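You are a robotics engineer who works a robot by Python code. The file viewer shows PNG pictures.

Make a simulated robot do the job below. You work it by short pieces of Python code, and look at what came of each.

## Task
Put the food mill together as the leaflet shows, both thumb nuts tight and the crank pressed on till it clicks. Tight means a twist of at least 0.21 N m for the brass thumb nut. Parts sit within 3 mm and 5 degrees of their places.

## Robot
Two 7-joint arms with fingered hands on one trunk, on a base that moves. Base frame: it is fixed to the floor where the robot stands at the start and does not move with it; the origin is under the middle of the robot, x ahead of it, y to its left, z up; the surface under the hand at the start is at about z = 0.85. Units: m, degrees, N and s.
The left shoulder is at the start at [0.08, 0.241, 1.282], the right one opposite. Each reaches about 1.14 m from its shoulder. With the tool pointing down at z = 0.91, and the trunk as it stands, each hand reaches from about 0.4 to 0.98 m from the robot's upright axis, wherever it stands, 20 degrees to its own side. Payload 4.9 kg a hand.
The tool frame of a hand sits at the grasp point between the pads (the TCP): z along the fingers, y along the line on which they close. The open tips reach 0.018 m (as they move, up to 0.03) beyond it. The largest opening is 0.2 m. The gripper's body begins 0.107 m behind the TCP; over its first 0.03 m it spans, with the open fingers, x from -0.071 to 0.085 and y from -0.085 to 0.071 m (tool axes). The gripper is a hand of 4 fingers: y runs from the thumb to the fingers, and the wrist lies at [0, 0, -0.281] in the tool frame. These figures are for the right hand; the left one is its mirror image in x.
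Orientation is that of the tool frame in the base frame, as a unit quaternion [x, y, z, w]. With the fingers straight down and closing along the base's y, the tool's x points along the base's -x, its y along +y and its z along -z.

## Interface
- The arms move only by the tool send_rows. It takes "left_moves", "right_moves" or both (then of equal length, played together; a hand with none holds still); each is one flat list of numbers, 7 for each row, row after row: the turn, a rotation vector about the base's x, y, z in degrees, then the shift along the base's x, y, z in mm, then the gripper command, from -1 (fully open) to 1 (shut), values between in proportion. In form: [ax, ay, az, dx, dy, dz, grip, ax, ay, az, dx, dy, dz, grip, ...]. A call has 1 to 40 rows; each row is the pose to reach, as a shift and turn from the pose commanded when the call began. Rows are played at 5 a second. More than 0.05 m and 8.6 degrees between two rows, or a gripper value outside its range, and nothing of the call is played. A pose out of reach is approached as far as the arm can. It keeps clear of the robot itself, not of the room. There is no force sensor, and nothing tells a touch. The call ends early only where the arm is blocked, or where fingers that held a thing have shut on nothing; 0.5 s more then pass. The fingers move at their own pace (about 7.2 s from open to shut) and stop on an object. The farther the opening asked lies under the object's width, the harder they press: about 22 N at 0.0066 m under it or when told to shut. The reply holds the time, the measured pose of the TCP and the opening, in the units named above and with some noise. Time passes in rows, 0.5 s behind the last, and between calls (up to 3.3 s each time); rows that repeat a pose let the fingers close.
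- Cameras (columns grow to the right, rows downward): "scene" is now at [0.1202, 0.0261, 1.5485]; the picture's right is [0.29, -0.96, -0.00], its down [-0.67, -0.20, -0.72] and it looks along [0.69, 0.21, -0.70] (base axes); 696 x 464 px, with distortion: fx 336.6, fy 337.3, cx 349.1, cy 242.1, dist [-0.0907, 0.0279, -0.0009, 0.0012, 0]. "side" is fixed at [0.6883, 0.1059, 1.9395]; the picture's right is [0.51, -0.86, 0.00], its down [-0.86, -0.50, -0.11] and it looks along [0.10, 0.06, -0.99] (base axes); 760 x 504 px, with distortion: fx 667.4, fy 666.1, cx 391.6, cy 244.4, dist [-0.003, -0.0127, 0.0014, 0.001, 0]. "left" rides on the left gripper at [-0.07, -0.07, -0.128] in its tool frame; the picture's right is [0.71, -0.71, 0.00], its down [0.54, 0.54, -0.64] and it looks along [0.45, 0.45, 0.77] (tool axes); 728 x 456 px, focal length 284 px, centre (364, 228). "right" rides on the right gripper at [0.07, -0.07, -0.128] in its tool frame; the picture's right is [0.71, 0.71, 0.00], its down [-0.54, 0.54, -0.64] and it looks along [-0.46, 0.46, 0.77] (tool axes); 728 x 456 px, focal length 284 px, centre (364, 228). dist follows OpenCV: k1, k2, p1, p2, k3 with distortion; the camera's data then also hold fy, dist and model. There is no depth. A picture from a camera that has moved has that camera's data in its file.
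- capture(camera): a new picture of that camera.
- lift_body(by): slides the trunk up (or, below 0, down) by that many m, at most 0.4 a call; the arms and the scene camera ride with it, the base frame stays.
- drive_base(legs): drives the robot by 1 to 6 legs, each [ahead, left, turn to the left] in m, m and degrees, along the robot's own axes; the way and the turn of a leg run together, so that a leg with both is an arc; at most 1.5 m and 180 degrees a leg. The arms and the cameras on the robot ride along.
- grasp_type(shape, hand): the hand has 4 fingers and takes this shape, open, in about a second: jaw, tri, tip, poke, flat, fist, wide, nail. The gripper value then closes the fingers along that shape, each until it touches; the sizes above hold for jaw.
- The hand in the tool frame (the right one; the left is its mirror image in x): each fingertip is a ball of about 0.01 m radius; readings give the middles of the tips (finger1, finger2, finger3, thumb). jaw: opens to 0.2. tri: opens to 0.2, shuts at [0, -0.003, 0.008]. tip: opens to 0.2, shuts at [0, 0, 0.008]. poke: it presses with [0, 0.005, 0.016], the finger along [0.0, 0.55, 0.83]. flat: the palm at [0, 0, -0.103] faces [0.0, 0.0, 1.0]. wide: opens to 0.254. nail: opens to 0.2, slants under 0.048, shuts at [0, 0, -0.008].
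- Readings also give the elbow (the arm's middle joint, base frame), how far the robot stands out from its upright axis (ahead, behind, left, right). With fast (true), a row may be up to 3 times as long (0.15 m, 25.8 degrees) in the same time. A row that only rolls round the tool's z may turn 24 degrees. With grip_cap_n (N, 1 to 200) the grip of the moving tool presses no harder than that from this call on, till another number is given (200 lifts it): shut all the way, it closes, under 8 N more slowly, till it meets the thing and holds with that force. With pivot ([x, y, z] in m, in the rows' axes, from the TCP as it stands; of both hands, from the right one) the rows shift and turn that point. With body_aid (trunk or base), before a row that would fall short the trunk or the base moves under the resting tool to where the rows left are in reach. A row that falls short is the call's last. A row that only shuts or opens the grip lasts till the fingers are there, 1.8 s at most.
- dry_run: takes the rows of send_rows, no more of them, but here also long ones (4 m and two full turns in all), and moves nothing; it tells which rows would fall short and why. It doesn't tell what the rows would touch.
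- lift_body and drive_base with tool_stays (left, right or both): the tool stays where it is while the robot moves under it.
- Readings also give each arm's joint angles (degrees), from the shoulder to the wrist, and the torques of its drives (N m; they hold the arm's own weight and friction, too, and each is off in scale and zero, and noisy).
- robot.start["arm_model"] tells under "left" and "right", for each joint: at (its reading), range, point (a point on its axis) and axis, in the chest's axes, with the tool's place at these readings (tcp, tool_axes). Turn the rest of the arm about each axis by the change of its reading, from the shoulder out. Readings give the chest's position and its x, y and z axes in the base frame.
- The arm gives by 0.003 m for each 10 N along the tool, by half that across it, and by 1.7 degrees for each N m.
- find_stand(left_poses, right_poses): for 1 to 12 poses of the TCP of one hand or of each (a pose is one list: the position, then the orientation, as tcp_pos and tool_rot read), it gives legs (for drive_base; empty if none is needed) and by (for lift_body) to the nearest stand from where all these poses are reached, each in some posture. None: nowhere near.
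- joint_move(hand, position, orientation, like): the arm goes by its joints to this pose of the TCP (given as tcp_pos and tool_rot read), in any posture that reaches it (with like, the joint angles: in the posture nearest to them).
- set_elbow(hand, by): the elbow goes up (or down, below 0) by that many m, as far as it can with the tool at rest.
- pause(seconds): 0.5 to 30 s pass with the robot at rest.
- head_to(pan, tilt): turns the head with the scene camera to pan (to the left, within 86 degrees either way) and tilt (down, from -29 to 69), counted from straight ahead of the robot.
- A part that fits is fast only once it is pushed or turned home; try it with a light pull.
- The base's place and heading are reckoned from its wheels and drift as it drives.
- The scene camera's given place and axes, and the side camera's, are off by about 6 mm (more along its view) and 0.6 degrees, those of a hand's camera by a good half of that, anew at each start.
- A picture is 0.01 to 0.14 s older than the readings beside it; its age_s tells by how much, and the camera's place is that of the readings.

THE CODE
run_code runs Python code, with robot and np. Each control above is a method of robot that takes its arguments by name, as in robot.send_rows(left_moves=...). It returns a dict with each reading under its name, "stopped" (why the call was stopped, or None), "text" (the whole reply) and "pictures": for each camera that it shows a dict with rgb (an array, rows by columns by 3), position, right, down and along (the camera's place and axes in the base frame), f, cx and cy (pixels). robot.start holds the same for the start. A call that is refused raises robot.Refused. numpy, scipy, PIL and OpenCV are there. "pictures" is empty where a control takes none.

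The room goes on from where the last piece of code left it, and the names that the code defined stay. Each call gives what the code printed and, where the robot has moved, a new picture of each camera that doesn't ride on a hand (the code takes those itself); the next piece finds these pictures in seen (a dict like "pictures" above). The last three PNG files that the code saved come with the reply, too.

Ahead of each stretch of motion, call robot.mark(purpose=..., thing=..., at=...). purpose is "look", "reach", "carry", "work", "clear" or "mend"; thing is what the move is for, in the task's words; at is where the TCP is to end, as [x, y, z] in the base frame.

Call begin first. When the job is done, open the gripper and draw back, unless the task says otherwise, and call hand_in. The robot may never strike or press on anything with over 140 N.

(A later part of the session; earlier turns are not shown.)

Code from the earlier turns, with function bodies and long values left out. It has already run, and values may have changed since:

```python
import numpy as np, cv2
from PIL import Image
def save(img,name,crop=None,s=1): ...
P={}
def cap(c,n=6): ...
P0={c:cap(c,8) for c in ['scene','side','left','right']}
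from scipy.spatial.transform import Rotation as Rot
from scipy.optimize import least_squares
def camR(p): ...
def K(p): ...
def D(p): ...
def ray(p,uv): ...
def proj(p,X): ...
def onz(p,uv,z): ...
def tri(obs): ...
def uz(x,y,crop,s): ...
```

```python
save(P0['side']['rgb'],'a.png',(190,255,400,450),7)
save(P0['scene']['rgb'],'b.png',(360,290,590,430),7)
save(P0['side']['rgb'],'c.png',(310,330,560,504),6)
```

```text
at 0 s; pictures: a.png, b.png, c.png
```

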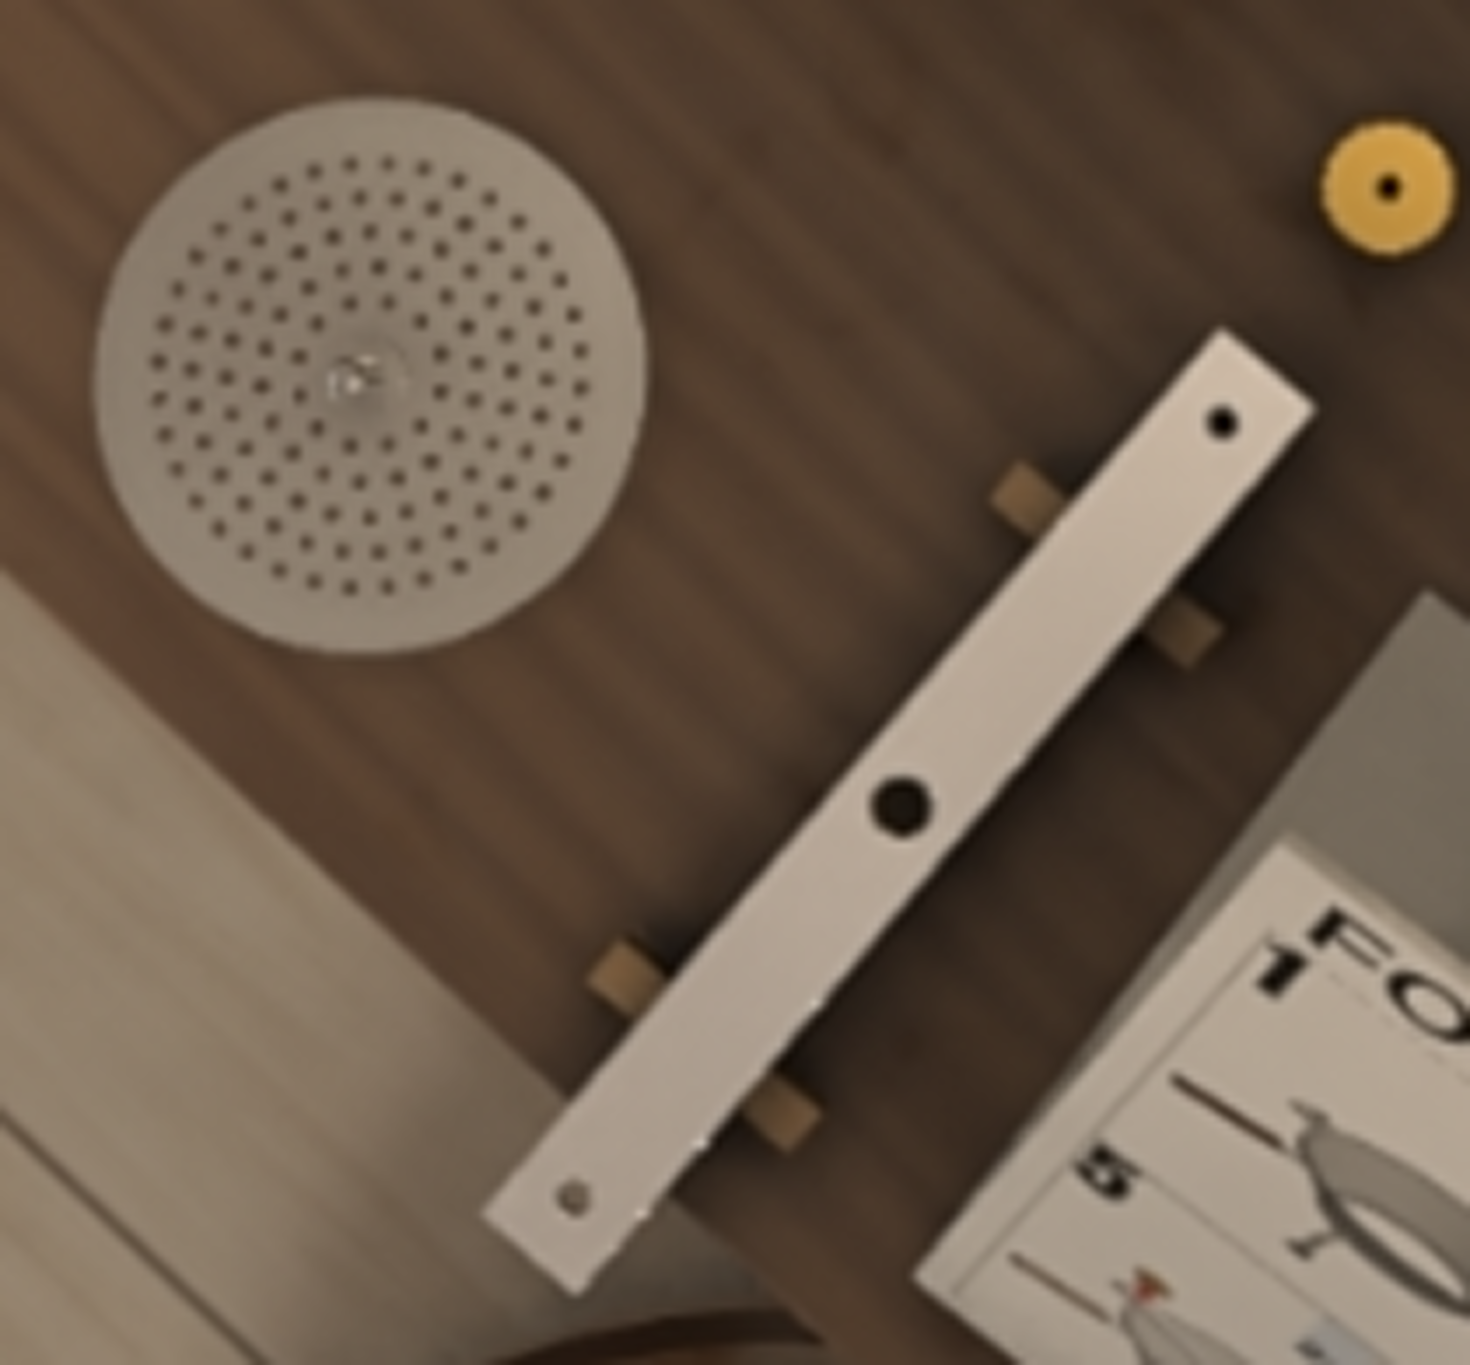

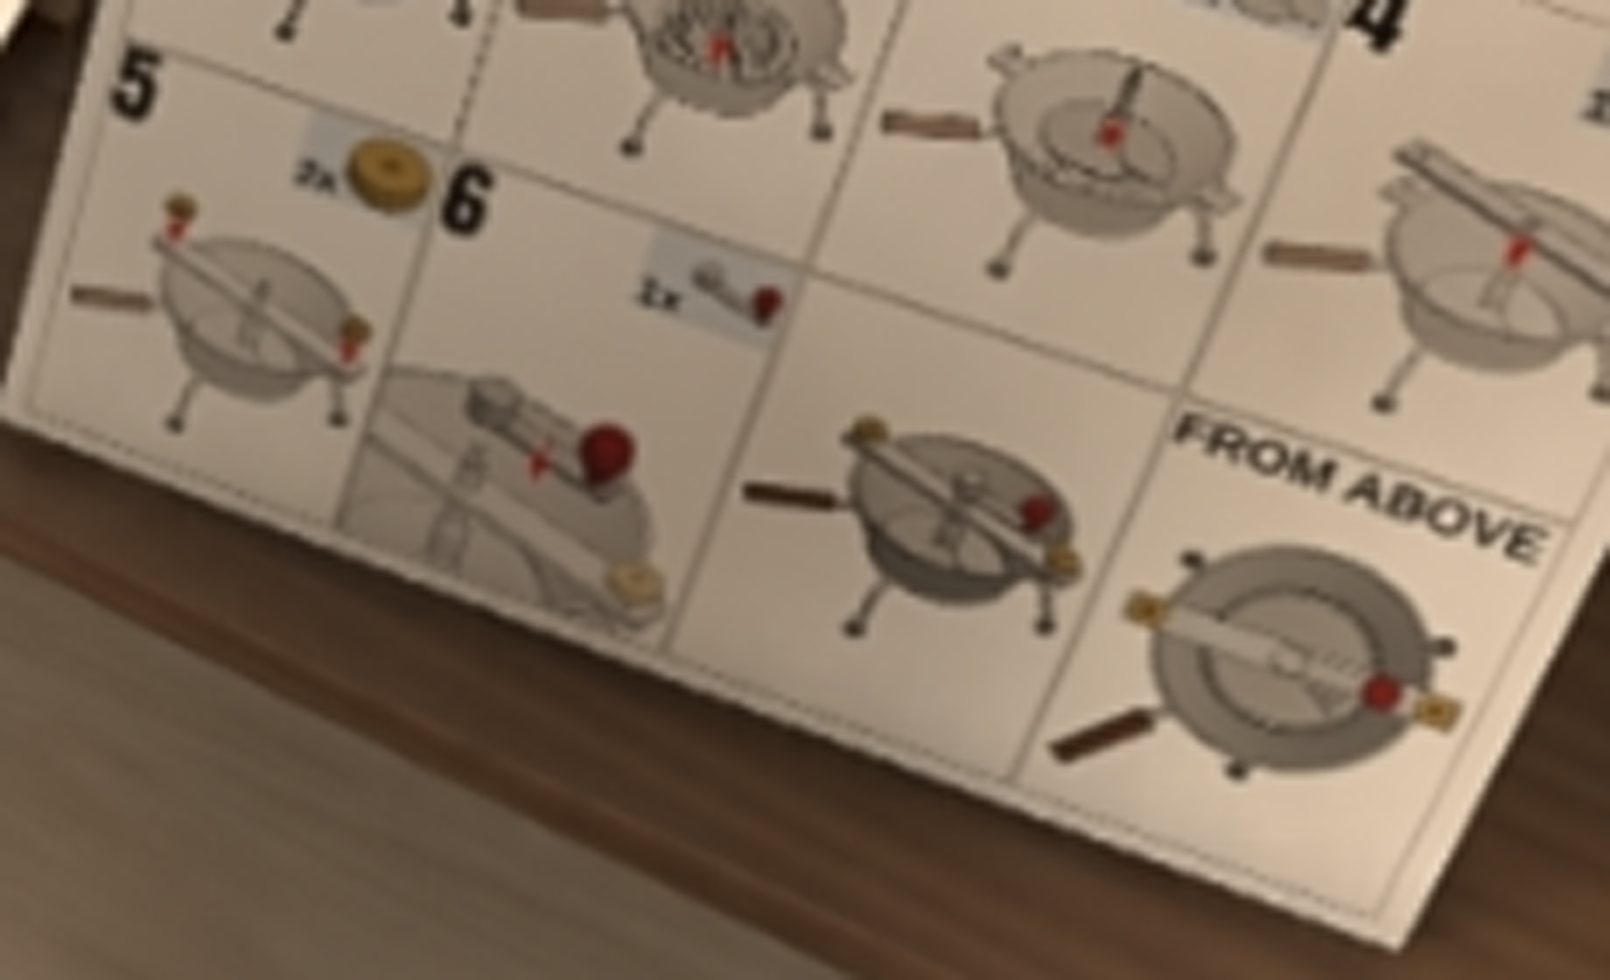

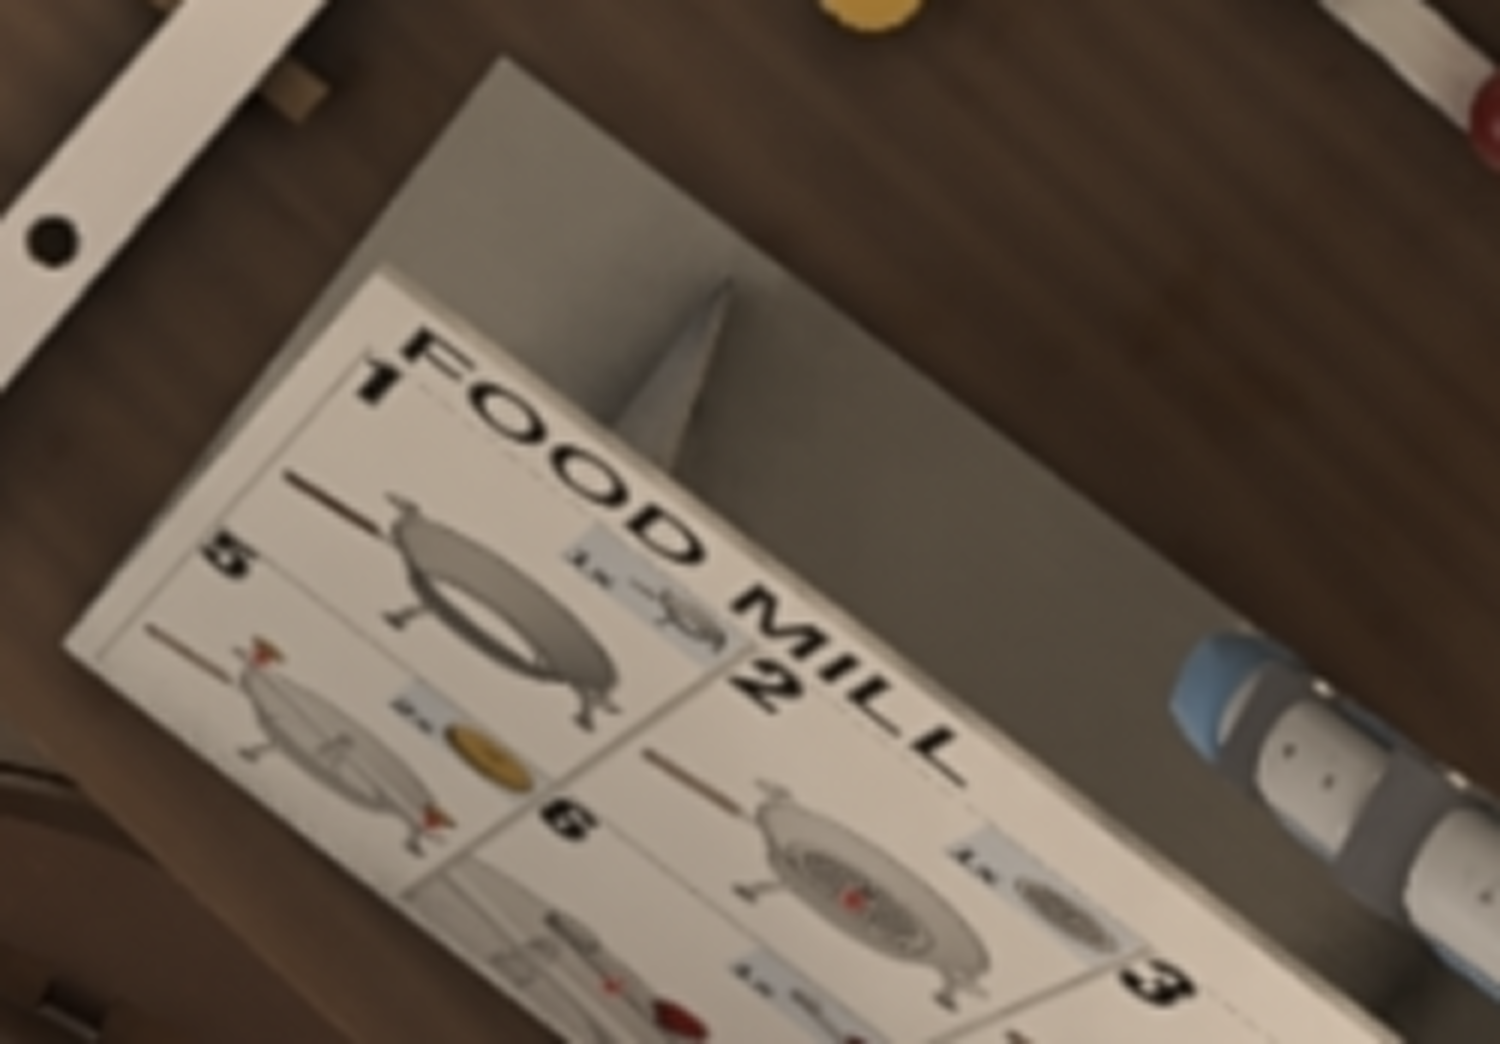

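```python
S1=lambda x,y:uz(x,y,(180,60),6); S2=lambda x,y:uz(x,y,(360,160),6); S3=lambda x,y:uz(x,y,(190,255),7)
C1=lambda x,y:uz(x,y,(240,150),6); R1=lambda x,y:uz(x,y,(295,115),9); R2=lambda x,y:uz(x,y,(380,230),9); L1=lambda x,y:uz(x,y,(400,5),9)
F2=lambda x,y:uz(x,y,(0,0),2)
OB={
'nut1':{'side':S2(170,731),'scene':C1(808,649),'right':R1(1234,867)},
'nut2':{'side':S2(571,993),'right':R1(929,538)},
'hub':{'side':S2(1010,957),'right':R1(431,467)},
'knob':{'side':S2(1234,1141),'right':R1(222,259)},
'blk1':{'side':S2(762,122),'right':R1(483,1209),'scene':C1(1013,373)},
'blk2':{'side':S2(388,473),'right':R1(928,1020)},
'blk3':{'side':S2(776,880),'right':R1(670,592)},
'blk4':{'side':S2(1152,519),'right':R1(178,832),'scene':C1(1276,473)},
'bl_hi':{'side':S2(806,708),'right':R1(605,808)},
'bl_lo':{'side':S2(927,657),'right':R1(443,771)},
'sp_top':{'side':S2(833,442),'right':R1(556,1242),'scene':C1(1124,318)},
'footA':{'side':S1(699,963),'right':R2(798,183),'scene':C1(447,568)},
'footB':{'side':S1(1378,748),'right':R2(135,210),'scene':C1(781,428)},
'earR1':{'side':S1(1367,856),'right':R2(272,445),'scene':C1(814,288)},
'earR2':{'side':S1(1290,943),'right':R2(375,402),'scene':C1(793,323)},
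'studR':{'side':S1(1279,840),'right':R2(368,522),'scene':C1(773,262)},
'studL':{'side':S1(592,228),'right':R2(710,938),'scene':C1(354,133)},
'barF':{'side':S3(1221,422),'scene':C1(761,743),'right':F2(916,394)},
'barM':{'side':S3(901,806),'scene':C1(645,938)},
'barN':{'side':S3(573,1198),'scene':C1(507,1168),'right':F2(1137,279)},
'barc1':{'side':S3(1222,326),'scene':C1(748,708)},
'barc2':{'side':S3(1317,407),'scene':C1(806,728)},
'barc3':{'side':S3(481,1215),'scene':C1(454,1191)},
'barc4':{'side':S3(577,1297),'scene':C1(522,1221)},
'pinb':{'side':S3(370,375),'scene':C1(304,836),'left':L1(561,610)},
'pint':{'side':S3(347,380),'scene':C1(298,803),'left':L1(597,647)},
'leafTL':{'side':S3(1281,845),'scene':C1(914,411),'right':R2(1222,176)},
'leafBL':{'side':S3(913,1277),'scene':C1(718,1196)},
'tabc':{'side':(94,245),'scene':(195.5,277),'left':F2(701,392)},
'hend':{'side':S1(98,666),'scene':C1(126,329),'left':F2(610,184)},
}
def adj(p,d):
    q=dict(p); Rm=Rot.from_rotvec(d[3:]).as_matrix()@camR(p)
    q['position']=p['position']+d[:3]; q['right'],q['down'],q['along']=Rm.T; return q
cams=['side','scene','left','right']; names=list(OB)
X0=np.array([tri([(P0[c],uv) for c,uv in OB[n].items()])[0] for n in names])
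def res(x):
    r=[];cs={c:adj(P0[c],x[6*i:6*i+6]) for i,c in enumerate(cams)}
    for i,c in enumerate(cams):
        k=1 if i<2 else .55
        r+=list(x[6*i:6*i+3]/(.004*k))+list(x[6*i+3:6*i+6]/(np.radians(.4)*k))
    X=x[24:].reshape(-1,3)
    for n,Xi in zip(names,X):
        for c,uv in OB[n].items(): r+=list((proj(cs[c],Xi)-uv)/.35)
    return np.array(r)
s=least_squares(res,np.r_[np.zeros(24),X0.ravel()],loss='soft_l1',x_scale=.001)
print(s.x[:24].reshape(4,6)); CA={c:adj(P0[c],s.x[6*i:6*i+6]) for i,c in enumerate(cams)}
W={}
for n,x0 in zip(names,X0):
    X,e=tri([(CA[c],uv) for c,uv in OB[n].items()]);W[n]=X;print(n,X,x0,e)
```

```text
[[-0.0063 -0.0024 -0.0006  0.0018  0.0012 -0.0015]
 [-0.0073  0.0027 -0.0043 -0.0023  0.0015  0.0016]
 [ 0.0008 -0.0002  0.0022 -0.0003  0.0016  0.0024]
 [ 0.0017  0.0001 -0.0005 -0.0026  0.0025 -0.0015]]
nut1 [0.7326 0.1424 0.8706] [0.7361 0.1413 0.8778] [[0.0, -0.0], [0.0, 0.0], [0.0, 0.0]]
nut2 [0.7261 0.0157 0.8699] [0.7303 0.0176 0.8675] [[0.0, -0.0], [0.0, -0.0]]
hub [ 0.7927 -0.0794  0.8736] [ 0.7981 -0.0776  0.8688] [[0.0, -0.0], [0.0, -0.0]]
knob [ 0.7783 -0.148   0.8963] [ 0.7842 -0.147   0.8897] [[0.1, -0.0], [0.1, -0.0]]
blk1 [0.9556 0.0871 0.8719] [0.9586 0.0868 0.8784] [[-0.0, 0.4], [-0.3, -0.3], [-0.4, -0.3]]
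blk2 [0.8222 0.1271 0.8684] [0.8265 0.1296 0.8671] [[-0.1, 0.0], [-0.1, 0.0]]
blk3 [ 0.7793 -0.0164  0.8691] [ 0.7841 -0.0143  0.8657] [[-0.2, 0.1], [-0.2, 0.1]]
blk4 [ 0.9142 -0.0552  0.8721] [ 0.9178 -0.0549  0.8776] [[-0.4, -0.2], [0.0, 0.4], [0.4, 0.3]]
bl_hi [0.8194 0.002  0.8985] [0.8245 0.0043 0.8953] [[-0.2, 0.1], [-0.2, 0.0]]
bl_lo [ 0.8513 -0.0219  0.8742] [ 0.8569 -0.0196  0.8704] [[0.2, -0.1], [0.1, -0.0]]
sp_top [0.8675 0.0353 0.9851] [0.8709 0.0352 0.9904] [[0.4, 0.2], [0.0, -0.4], [-0.3, -0.3]]
footA [0.7444 0.3234 0.8587] [0.7477 0.321  0.8668] [[0.2, -0.2], [0.2, 0.1], [0.0, 0.2]]
footB [0.8889 0.1937 0.8599] [0.8917 0.1926 0.8673] [[-0.1, -0.1], [0.0, 0.3], [0.2, 0.3]]
earR1 [0.8398 0.1719 0.9904] [0.8429 0.1709 0.9967] [[-0.1, -0.2], [0.1, 0.0], [0.2, 0.1]]
earR2 [0.8121 0.1761 0.9908] [0.8152 0.1751 0.9971] [[0.5, 0.2], [0.0, -0.1], [-0.3, -0.1]]
studR [0.829  0.1899 1.0094] [0.832  0.1889 1.0156] [[-0.1, 0.2], [-0.2, -0.1], [-0.1, -0.2]]
studL [0.8754 0.4098 1.008 ] [0.8775 0.407  1.0156] [[-0.9, -0.4], [0.1, -0.4], [0.4, -0.2]]
barF [0.6676 0.1479 0.876 ] [0.6714 0.1465 0.8833] [[0.2, -0.1], [-0.0, 0.1], [0.1, 0.1]]
barM [0.5572 0.1666 0.8753] [0.5655 0.1656 0.8807] [[0.0, 0.0], [-0.0, -0.0]]
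barN [0.4465 0.1854 0.8746] [0.452  0.1833 0.8819] [[-0.0, -0.0], [0.0, -0.0], [0.0, -0.1]]
barc1 [0.6861 0.1588 0.8755] [0.6938 0.1578 0.8817] [[0.1, 0.1], [-0.1, -0.0]]
barc2 [0.6812 0.1312 0.8768] [0.6889 0.1303 0.8828] [[-0.0, -0.0], [0.0, 0.0]]
barc3 [0.4327 0.2011 0.8733] [0.4414 0.2002 0.878 ] [[0.1, 0.0], [-0.1, -0.0]]
barc4 [0.4285 0.1734 0.874 ] [0.4372 0.1726 0.8786] [[0.0, 0.0], [-0.0, -0.0]]
pinb [0.5768 0.3242 0.8574] [0.5832 0.3233 0.866 ] [[-0.2, 0.2], [0.3, -0.0], [-0.3, 0.2]]
pint [0.5763 0.3241 0.8799] [0.5827 0.3232 0.8883] [[-0.3, -0.5], [0.2, 0.1], [0.4, 0.1]]
leafTL [0.6134 0.092  1.1213] [0.6172 0.0908 1.1264] [[-0.0, 0.1], [0.0, 0.1], [-0.1, 0.2]]
leafBL [0.4667 0.1111 0.8577] [0.4753 0.1104 0.8622] [[0.1, 0.1], [-0.1, -0.0]]
tabc [0.5415 0.5923 0.8494] [0.5484 0.5871 0.8599] [[0.0, -0.3], [0.0, 0.1], [0.2, 0.1]]
hend [0.7252 0.4607 0.9886] [0.7288 0.4561 0.9999] [[0.2, 0.3], [-0.1, -0.0], [-0.2, -0.2]]
at 0 s; pictures: none, as the robot has not moved
```

```python
save(P0['side']['rgb'],'a.png',(0,50,250,290),5)
save(P0['scene']['rgb'],'b.png',(480,0,696,230),5)
save(P0['scene']['rgb'],'c.png',(170,0,320,200),6)
for uv in [(316,12),(480,155),(600,254),(759,385)]: print('far edge',onz(CA['side'],uv,0.854))
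def circ(p,pts,z):
    X=np.array([onz(p,u,z)[:2] for u in pts]);A=np.c_[2*X,np.ones(len(X))];c=np.linalg.lstsq(A,(X**2).sum(1),rcond=None)[0]
    return c[:2],np.sqrt(c[2]+c[:2]@c[:2])
print('rim',circ(CA['side'],[S1(940,136),S1(511,560),S1(935,971),S1(1366,550)],0.990))
for z in [0.90,0.91,0.92,0.93]:
    print(z,circ(CA['side'],[S1(963,421),S1(757,625),S1(962,826),S1(1169,625)],z),circ(CA['side'],[S1(963,380),S1(715,625),S1(962,865),S1(1213,625)],z))
print('disc',circ(CA['side'],[S3(372,96),S3(93,377),S3(368,655),S3(648,372)],0.856))
print('blade',circ(CA['side'],[S2(775,270),S2(555,490),S2(995,490),S2(927,657)],0.882))
print('nut',circ(CA['side'],[S2(170,673),S2(112,731),S2(170,789),S2(229,731)],0.870))
print('hub',circ(CA['side'],[S2(1010,905),S2(959,957),S2(1062,957),S2(1010,1009)],0.874))
r=robot.dry_run(left_moves=[0,0,-90,-92,-104,-300,0.7]); print(r)
```

```text
far edge [1.0694 0.4824 0.854 ]
far edge [0.9922 0.1173 0.854 ]
far edge [ 0.9467 -0.133   0.854 ]
far edge [ 0.8894 -0.4518  0.854 ]
rim (array([0.8529, 0.2996]), np.float64(0.10385892878597741))
0.9 (array([0.8551, 0.3022]), np.float64(0.05478933189912538)) (array([0.8556, 0.3022]), np.float64(0.06592333273014203))
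0.91 (array([0.8535, 0.3003]), np.float64(0.05426193304868623)) (array([0.854 , 0.3003]), np.float64(0.0652887586498642))
0.92 (array([0.8518, 0.2984]), np.float64(0.05373453419824202)) (array([0.8523, 0.2984]), np.float64(0.06465418456958408))
0.93 (array([0.8501, 0.2965]), np.float64(0.053207135347798855)) (array([0.8506, 0.2964]), np.float64(0.06401961048929898))
disc (array([0.5775, 0.3244]), np.float64(0.06429524281574295))
blade (array([0.8686, 0.0356]), np.float64(0.05888069529264036))
nut (array([0.7326, 0.1424]), np.float64(0.015564666700294301))
hub (array([ 0.7927, -0.0794]), np.float64(0.013626895772272708))
{'stopped': None, 'text': 'every row is in reach\nleft fingertips at the last pose, as now bent (base frame): [[0.575, 0.212, 0.871], [0.685, 0.322, 0.871], [0.575, 0.432, 0.871], [0.465, 0.322, 0.871]]', 'every row is in reach': '', 'left fingertips at the last pose, as now bent (base frame)': [[0.575, 0.212, 0.871], [0.685, 0.322, 0.871], [0.575, 0.432, 0.871], [0.465, 0.322, 0.871]], 'pictures': {}}
at 0 s; pictures: scene, side, a.png, b.png, c.png
```

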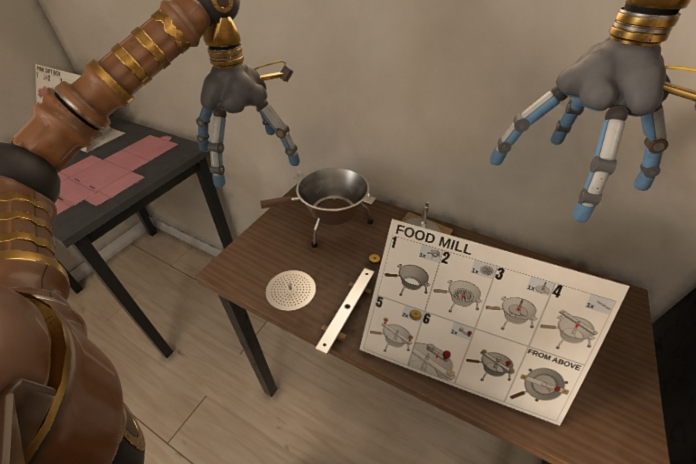

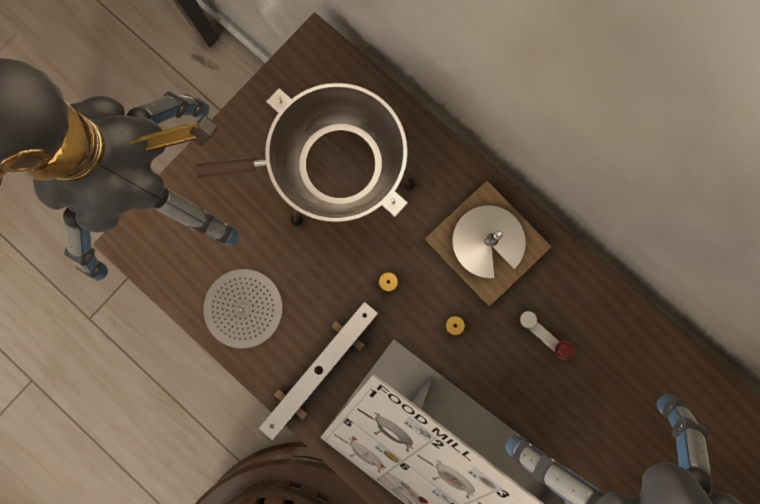

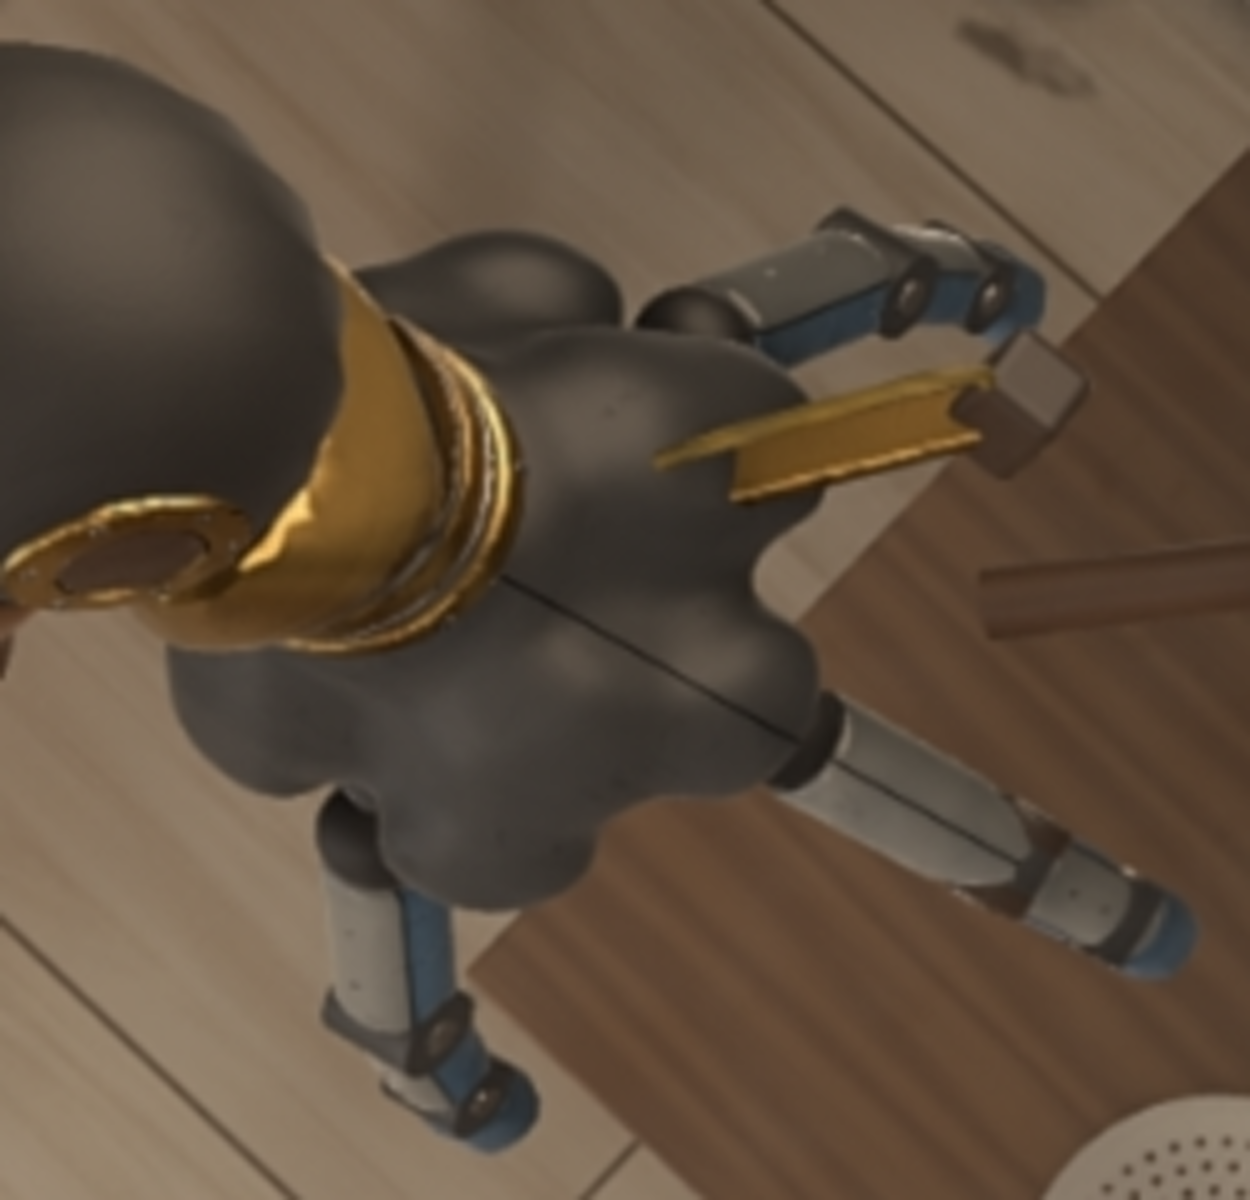

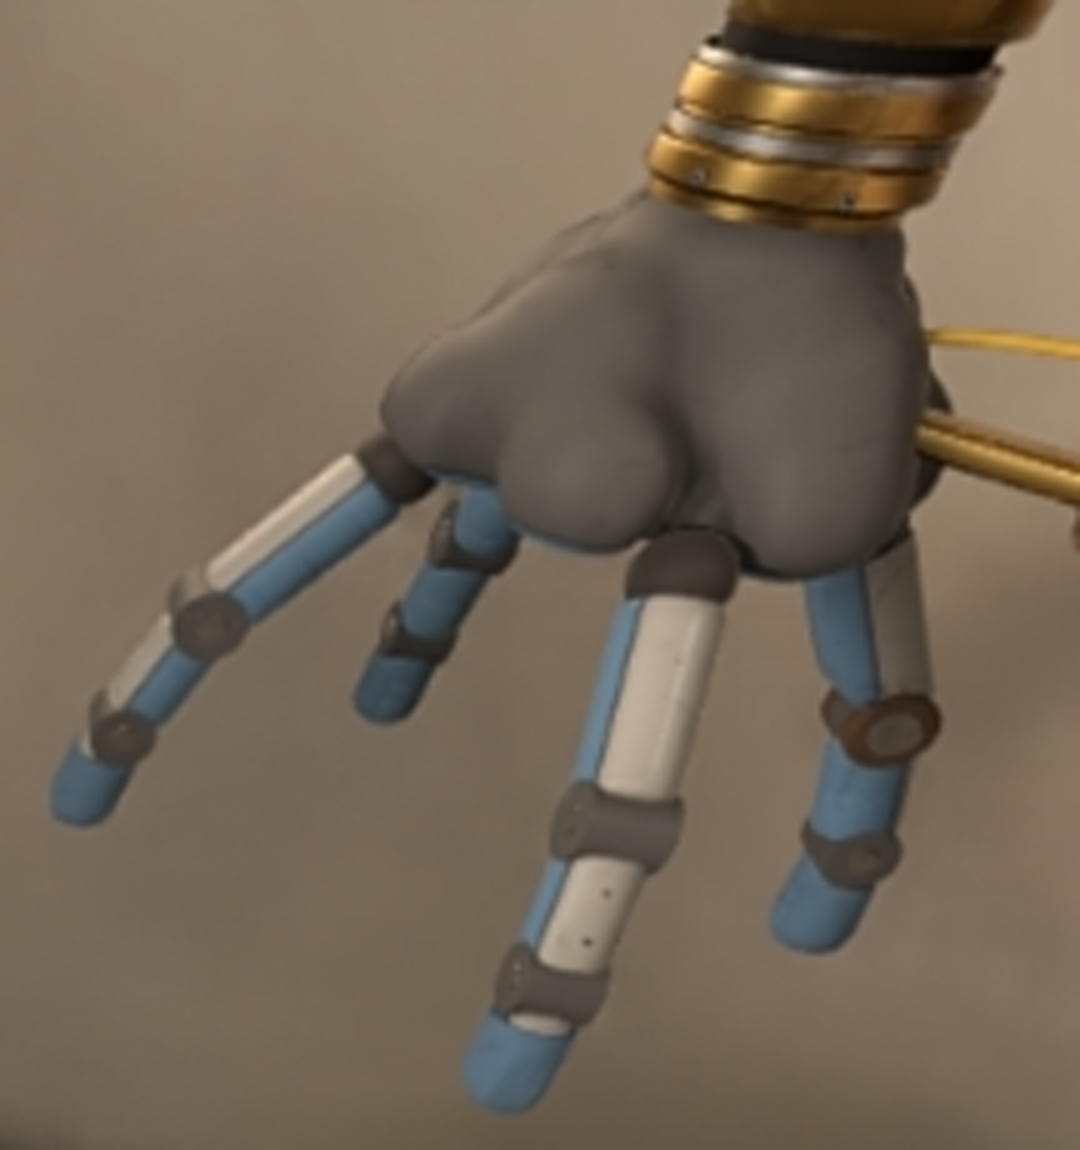

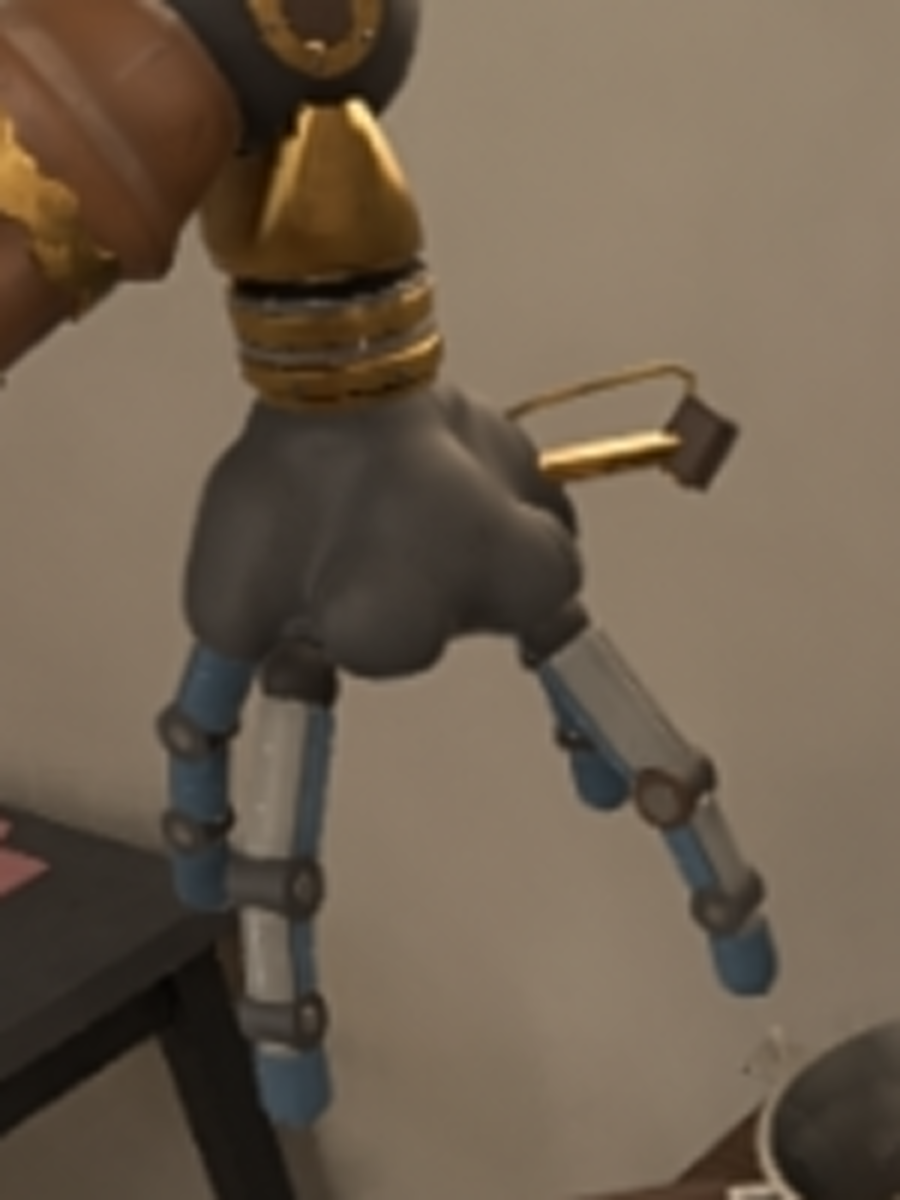

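```python
from scipy.interpolate import PchipInterpolator
RD=Rot.from_quat([0,1,0,0])
def Rz(a): return Rot.from_euler('z',a,degrees=True)
CAMT={'left':np.array([-.07,-.07,-.128]),'right':np.array([.07,-.07,-.128])}
cmd={h:dict(p=np.array(robot.start[h+'_tcp_pos'],float),yaw=0.,tilt=np.zeros(2),w=0.2) for h in ['left','right']}
def Rof(yaw,tilt): return Rot.from_rotvec(np.radians([tilt[0],tilt[1],0]))*Rz(yaw)*RD
LOG=[]
def show(r,h='left'):
    q=Rot.from_quat(r[h+'_tool_rot']); e=(q*Rof(cmd[h]['yaw'],cmd[h]['tilt']).inv()).as_rotvec(degrees=True)
    print('t',r.get('clock'),'stop',r['stopped'],'cmd',cmd[h]['p'],round(cmd[h]['yaw'],1),'err mm',np.round((np.array(r[h+'_tcp_pos'])-cmd[h]['p'])*1e3,1),'deg',np.round(e,2),'w',r[h+'_width'])
    print('  tips',np.round(np.array(r[h+'_fingertips'])*1e3,1).tolist(),'\n  q',list(r[h+'_joint angles']),'tau',list(r[h+'_joint torques']),'elbow',list(r[h+'_elbow']),'chest',list(r['chest position']))
def mkrows(h,poses):
    c=cmd[h];R0=Rof(c['yaw'],c['tilt']);rows=[]
    for p,yaw,tilt,w in poses:
        if np.allclose(tilt,c['tilt']):
            rv=Rot.from_rotvec(np.radians([tilt[0],tilt[1],0])).apply([0,0,yaw-c['yaw']])
        else: rv=(Rof(yaw,tilt)*R0.inv()).as_rotvec(degrees=True)
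        rows+=[float(v) for v in [*rv,*((np.array(p)-c['p'])*1e3),np.clip(1-w/0.1,-1,1)]]
    return rows
def play(h,poses,quiet=False,**kw):
    r=robot.send_rows(**{h+'_moves':mkrows(h,poses)},**kw)
    p,yaw,tilt,w=poses[-1]; cmd[h]=dict(p=np.array(p,float),yaw=float(yaw),tilt=np.array(tilt,float),w=w)
    LOG.append((h,dict(cmd[h]),{k:v for k,v in r.items() if k!='pictures'}))
    if r['stopped']: print('STOPPED',r['text'])
    if not quiet: show(r,h)
    return r
def path(h,pts,yaw=None,w=None,n=None,tilt=None,v=0.025,yspan=(0,1),wspan=None):
    c=cmd[h]; pts=np.vstack([c['p'],np.atleast_2d(np.array(pts,float))])
    yaw=c['yaw'] if yaw is None else yaw; w=c['w'] if w is None else w; tilt=c['tilt'] if tilt is None else np.array(tilt,float)
    d=np.r_[0,np.cumsum(np.linalg.norm(np.diff(pts,axis=0),axis=1)+1e-7)]
    f=PchipInterpolator(d/d[-1],pts)
    if n is None: n=int(min(40,max(2,np.ceil(d[-1]/v),np.ceil(abs(yaw-c['yaw'])/5.3/(yspan[1]-yspan[0])))))
    out=[]
    for i in range(1,n+1):
        t=i/n; s=.5-.5*np.cos(np.pi*t); ty=np.clip((t-yspan[0])/(yspan[1]-yspan[0]),0,1); sy=.5-.5*np.cos(np.pi*ty)
        wi=w if wspan is None else c['w']+(w-c['w'])*np.clip((t-wspan[0])/(wspan[1]-wspan[0]),0,1)
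        out.append((f(s),c['yaw']+(yaw-c['yaw'])*sy,c['tilt']+(tilt-c['tilt'])*sy,wi))
    return out
def go(pts,h='left',kw={},**k): return play(h,path(h,pts,**k),**kw)
def pose(p,yaw): return [*map(float,p),*map(float,Rof(yaw,[0,0]).as_quat())]
print(robot.find_stand(left_poses=[pose([.853,.3,.94],-147),pose([.868,.035,.97],-147),pose([.868,.035,1.15],-147),pose([.875,.41,1.03],-147),pose([.793,-.08,.88],-147),pose([.557,.167,.89],-235)])['text'])
V={'v0':P0['left']}
robot.mark(purpose='reach',thing='sieve disc',at=[0.577,0.324,0.882])
r=go([[0.585,0.335,1.00]],yaw=-100,w=0.034,n=20)
V['d1']=cap('left'); save(V['d1']['rgb'],'a.png',None,2); print(r['text'])
```

```text
legs: [[0.15, 0.0, 0.0]]
by: 0.0
t 5.0 stop None cmd [0.585 0.335 1.   ] -100.0 err mm [-1.8 -1.4  0.9] deg [ 0.    0.   -0.14] w 0.0334
  tips [[-25.7, 0.1, 7.8], [-0.5, 26.8, 7.4], [27.3, 0.0, 8.2], [-0.4, -27.1, 8.2]] 
  q [66.7, 87.4, -88.3, 119.4, 88.4, -92.7, 42.5] tau [4.41, 40.59, 17.87, 3.11, 0.16, -0.27, 0.41] elbow [0.2941, 0.6348, 1.2666] chest [0.0061, 0.002, 1.2845]
clock: 5.0
left_tcp_pos: [0.5832, 0.3336, 1.0009]
left_tool_rot: [0.767, 0.642, 0.0, 0.0]
left_width: 0.0334
left_shape: jaw
left_fingertips: [[-0.0257, 0.0001, 0.0078], [-0.0005, 0.0268, 0.0074], [0.0273, 0.0, 0.0082], [-0.0004, -0.0271, 0.0082]]
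left_joint angles: [66.7, 87.4, -88.3, 119.4, 88.4, -92.7, 42.5]
left_joint torques: [4.41, 40.59, 17.87, 3.11, 0.16, -0.27, 0.41]
left_elbow: [0.2941, 0.6348, 1.2666]
right_tcp_pos: [0.6368, -0.1718, 1.2694]
right_tool_rot: [0.0, 1.0, 0.0, -0.001]
right_width: 0.1999
right_shape: jaw
right_fingertips: [[0.1096, -0.0004, 0.008], [0.0006, 0.1089, 0.0083], [-0.1088, -0.0002, 0.0085], [0.0001, -0.1103, 0.0084]]
right_joint angles: [39.7, 98.4, -62.5, 100.2, 104.2, -115.1, -24.3]
right_joint torques: [0.42, 18.88, 20.13, -0.67, -0.18, -0.24, 0.2]
right_elbow: [0.4402, -0.4932, 1.3704]
left joints allow a turn about the tool's z of: [210.0, -130.0]
trunk travel left (down, up): [-0.299, 0.541]
robot x, y, heading: [0.0029, 0.0025, 0.0]
stands out: [0.756, 0.3, 0.716, 0.579]
chest position: [0.0061, 0.002, 1.2845]
chest axes: [[1.0, 0.0, -0.0046], [0.0, 1.0, -0.0007], [0.0046, 0.0007, 1.0]]
head pan, tilt: [16.6, 44.0]
at 5 s; pictures: scene, side, a.png
```

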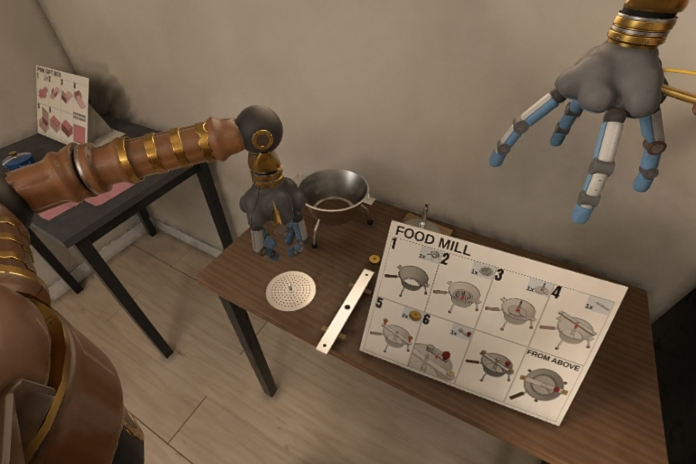

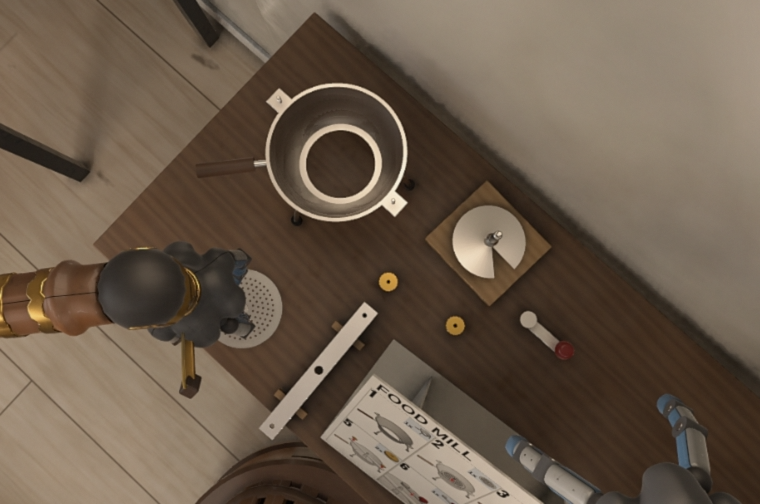

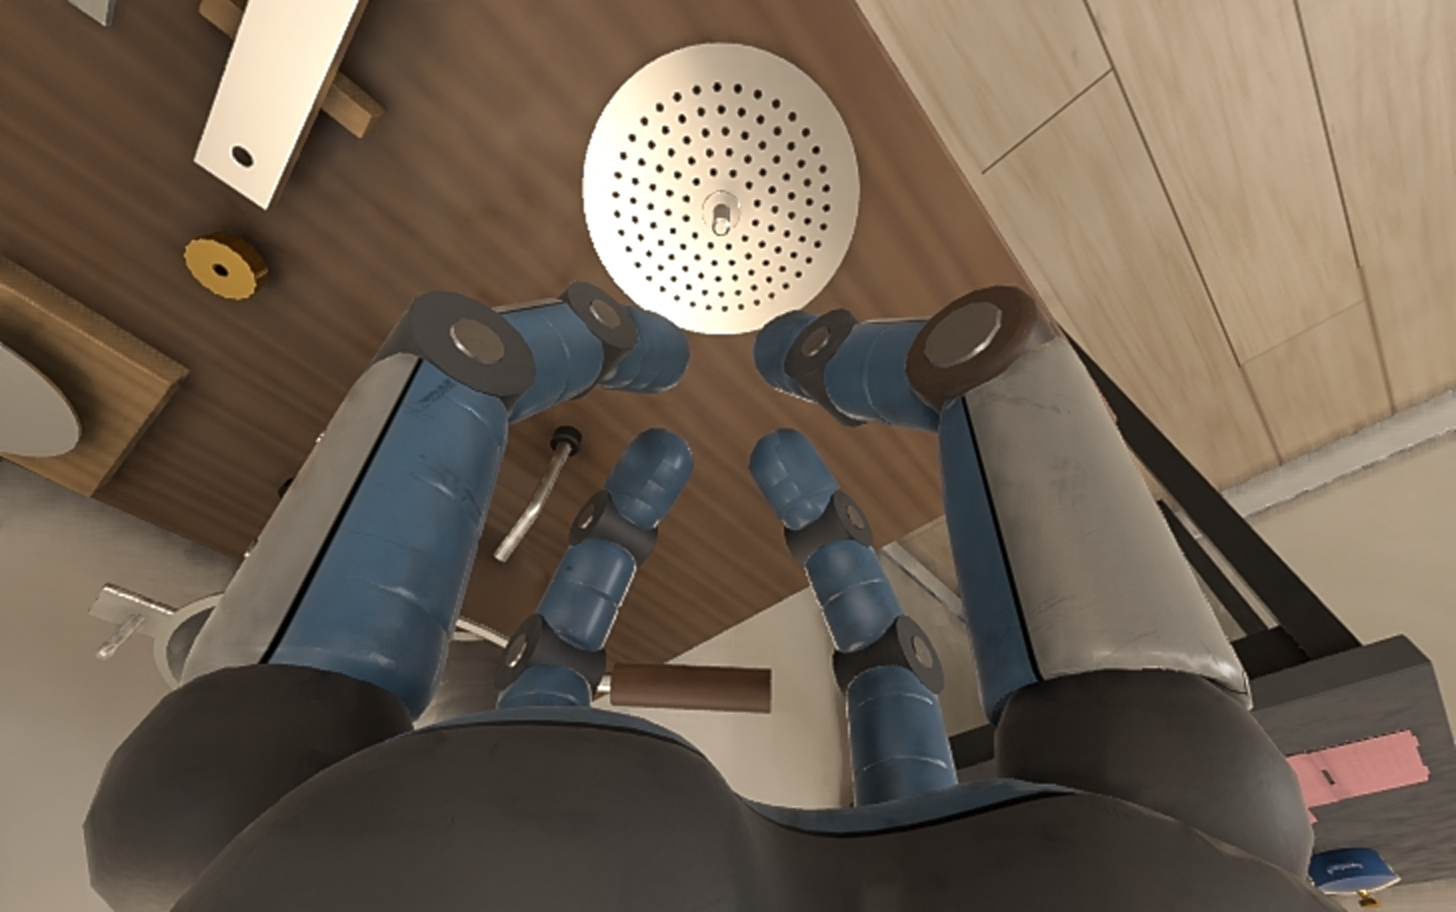

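```python
s0=robot.start
for h in ['left','right']:
    Rt=Rot.from_quat(s0[h+'_tool_rot']).as_matrix()
    print(h,Rt.T@(P0[h]['position']-np.array(s0[h+'_tcp_pos'])),(Rt.T@camR(P0[h])).T)
for i in range(3): print(robot.capture(camera='left')['pictures']['left']['position'])
print({k:v for k,v in robot.capture(camera='left').items() if k!='pictures'})
for p,y in [([.853,.3,.94],-147),([.868,.035,.97],-147),([.868,.035,1.15],-147),([.853,.3,1.15],-147),([.875,.41,1.03],-147),([.793,-.08,.88],-147),([.557,.167,.89],-235),([.726,.016,.875],-147)]:
    print(p,robot.find_stand(left_poses=[pose(p,y)])['text'].replace('\n',' '), robot.dry_run(left_moves=mkrows('left',[(p,y,np.zeros(2),.034)]))['text'][:300])
save(V['d1']['rgb'],'a.png',(60,0,220,170),8)
save(V['d1']['rgb'],'b.png',(280,10,440,175),8)
```

```text
left [-0.0705 -0.0697 -0.1282] [[ 0.7076 -0.7066  0.0022]
 [ 0.542   0.5408 -0.6433]
 [ 0.4534  0.4564  0.7656]]
right [ 0.0701 -0.07   -0.1291] [[ 0.7081  0.7061  0.0012]
 [-0.5402  0.5428 -0.6431]
 [-0.4548  0.4547  0.7658]]
[0.5016 0.2776 1.1295]
[0.5016 0.2776 1.1295]
[0.5016 0.2776 1.1295]
{'stopped': None, 'text': 'taken', 'taken': ''}
[0.853, 0.3, 0.94] legs: [[0.075, 0.0, 0.0]] by: 0.0 every row is in reach
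left fingertips at the last pose, as now bent (base frame): [[0.83, 0.284, 0.933], [0.867, 0.275, 0.933], [0.875, 0.313, 0.933], [0.837, 0.321, 0.933]]
[0.868, 0.035, 0.97] legs: [[0.15, 0.0, 0.0]] by: 0.0 every row is in reach
left fingertips at the last pose, as now bent (base frame): [[0.845, 0.019, 0.963], [0.882, 0.01, 0.963], [0.89, 0.048, 0.963], [0.852, 0.056, 0.963]]
[0.868, 0.035, 1.15] legs: [[0.15, 0.0, 0.0]] by: 0.0 every row is in reach
left fingertips at the last pose, as now bent (base frame): [[0.845, 0.019, 1.143], [0.882, 0.01, 1.143], [0.89, 0.048, 1.143], [0.852, 0.056, 1.143]]
[0.853, 0.3, 1.15] legs: [[0.15, 0.0, 0.0]] by: 0.0 every row is in reach
left fingertips at the last pose, as now bent (base frame): [[0.83, 0.284, 1.143], [0.867, 0.275, 1.143], [0.875, 0.313, 1.143], [0.837, 0.321, 1.143]]
[0.875, 0.41, 1.03] legs: [[0.15, 0.0, 0.0]] by: 0.0 every row is in reach
left fingertips at the last pose, as now bent (base frame): [[0.852, 0.394, 1.023], [0.889, 0.385, 1.023], [0.897, 0.423, 1.023], [0.859, 0.431, 1.023]]
[0.793, -0.08, 0.88] legs: [[0.075, -0.075, 0.0]] by: 0.0 every row is in reach
left fingertips at the last pose, as now bent (base frame): [[0.77, -0.096, 0.873], [0.807, -0.105, 0.873], [0.815, -0.067, 0.873], [0.777, -0.059, 0.873]]
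[0.557, 0.167, 0.89] legs: [] by: 0.0 every row is in reach
left fingertips at the last pose, as now bent (base frame): [[0.541, 0.186, 0.883], [0.534, 0.15, 0.883], [0.571, 0.143, 0.883], [0.578, 0.181, 0.883]]
[0.726, 0.016, 0.875] legs: [] by: 0.0 every row is in reach
left fingertips at the last pose, as now bent (base frame): [[0.703, 0.0, 0.868], [0.74, -0.009, 0.868], [0.748, 0.029, 0.868], [0.71, 0.037, 0.868]]
at 5 s; pictures: scene, side, a.png, b.png
```

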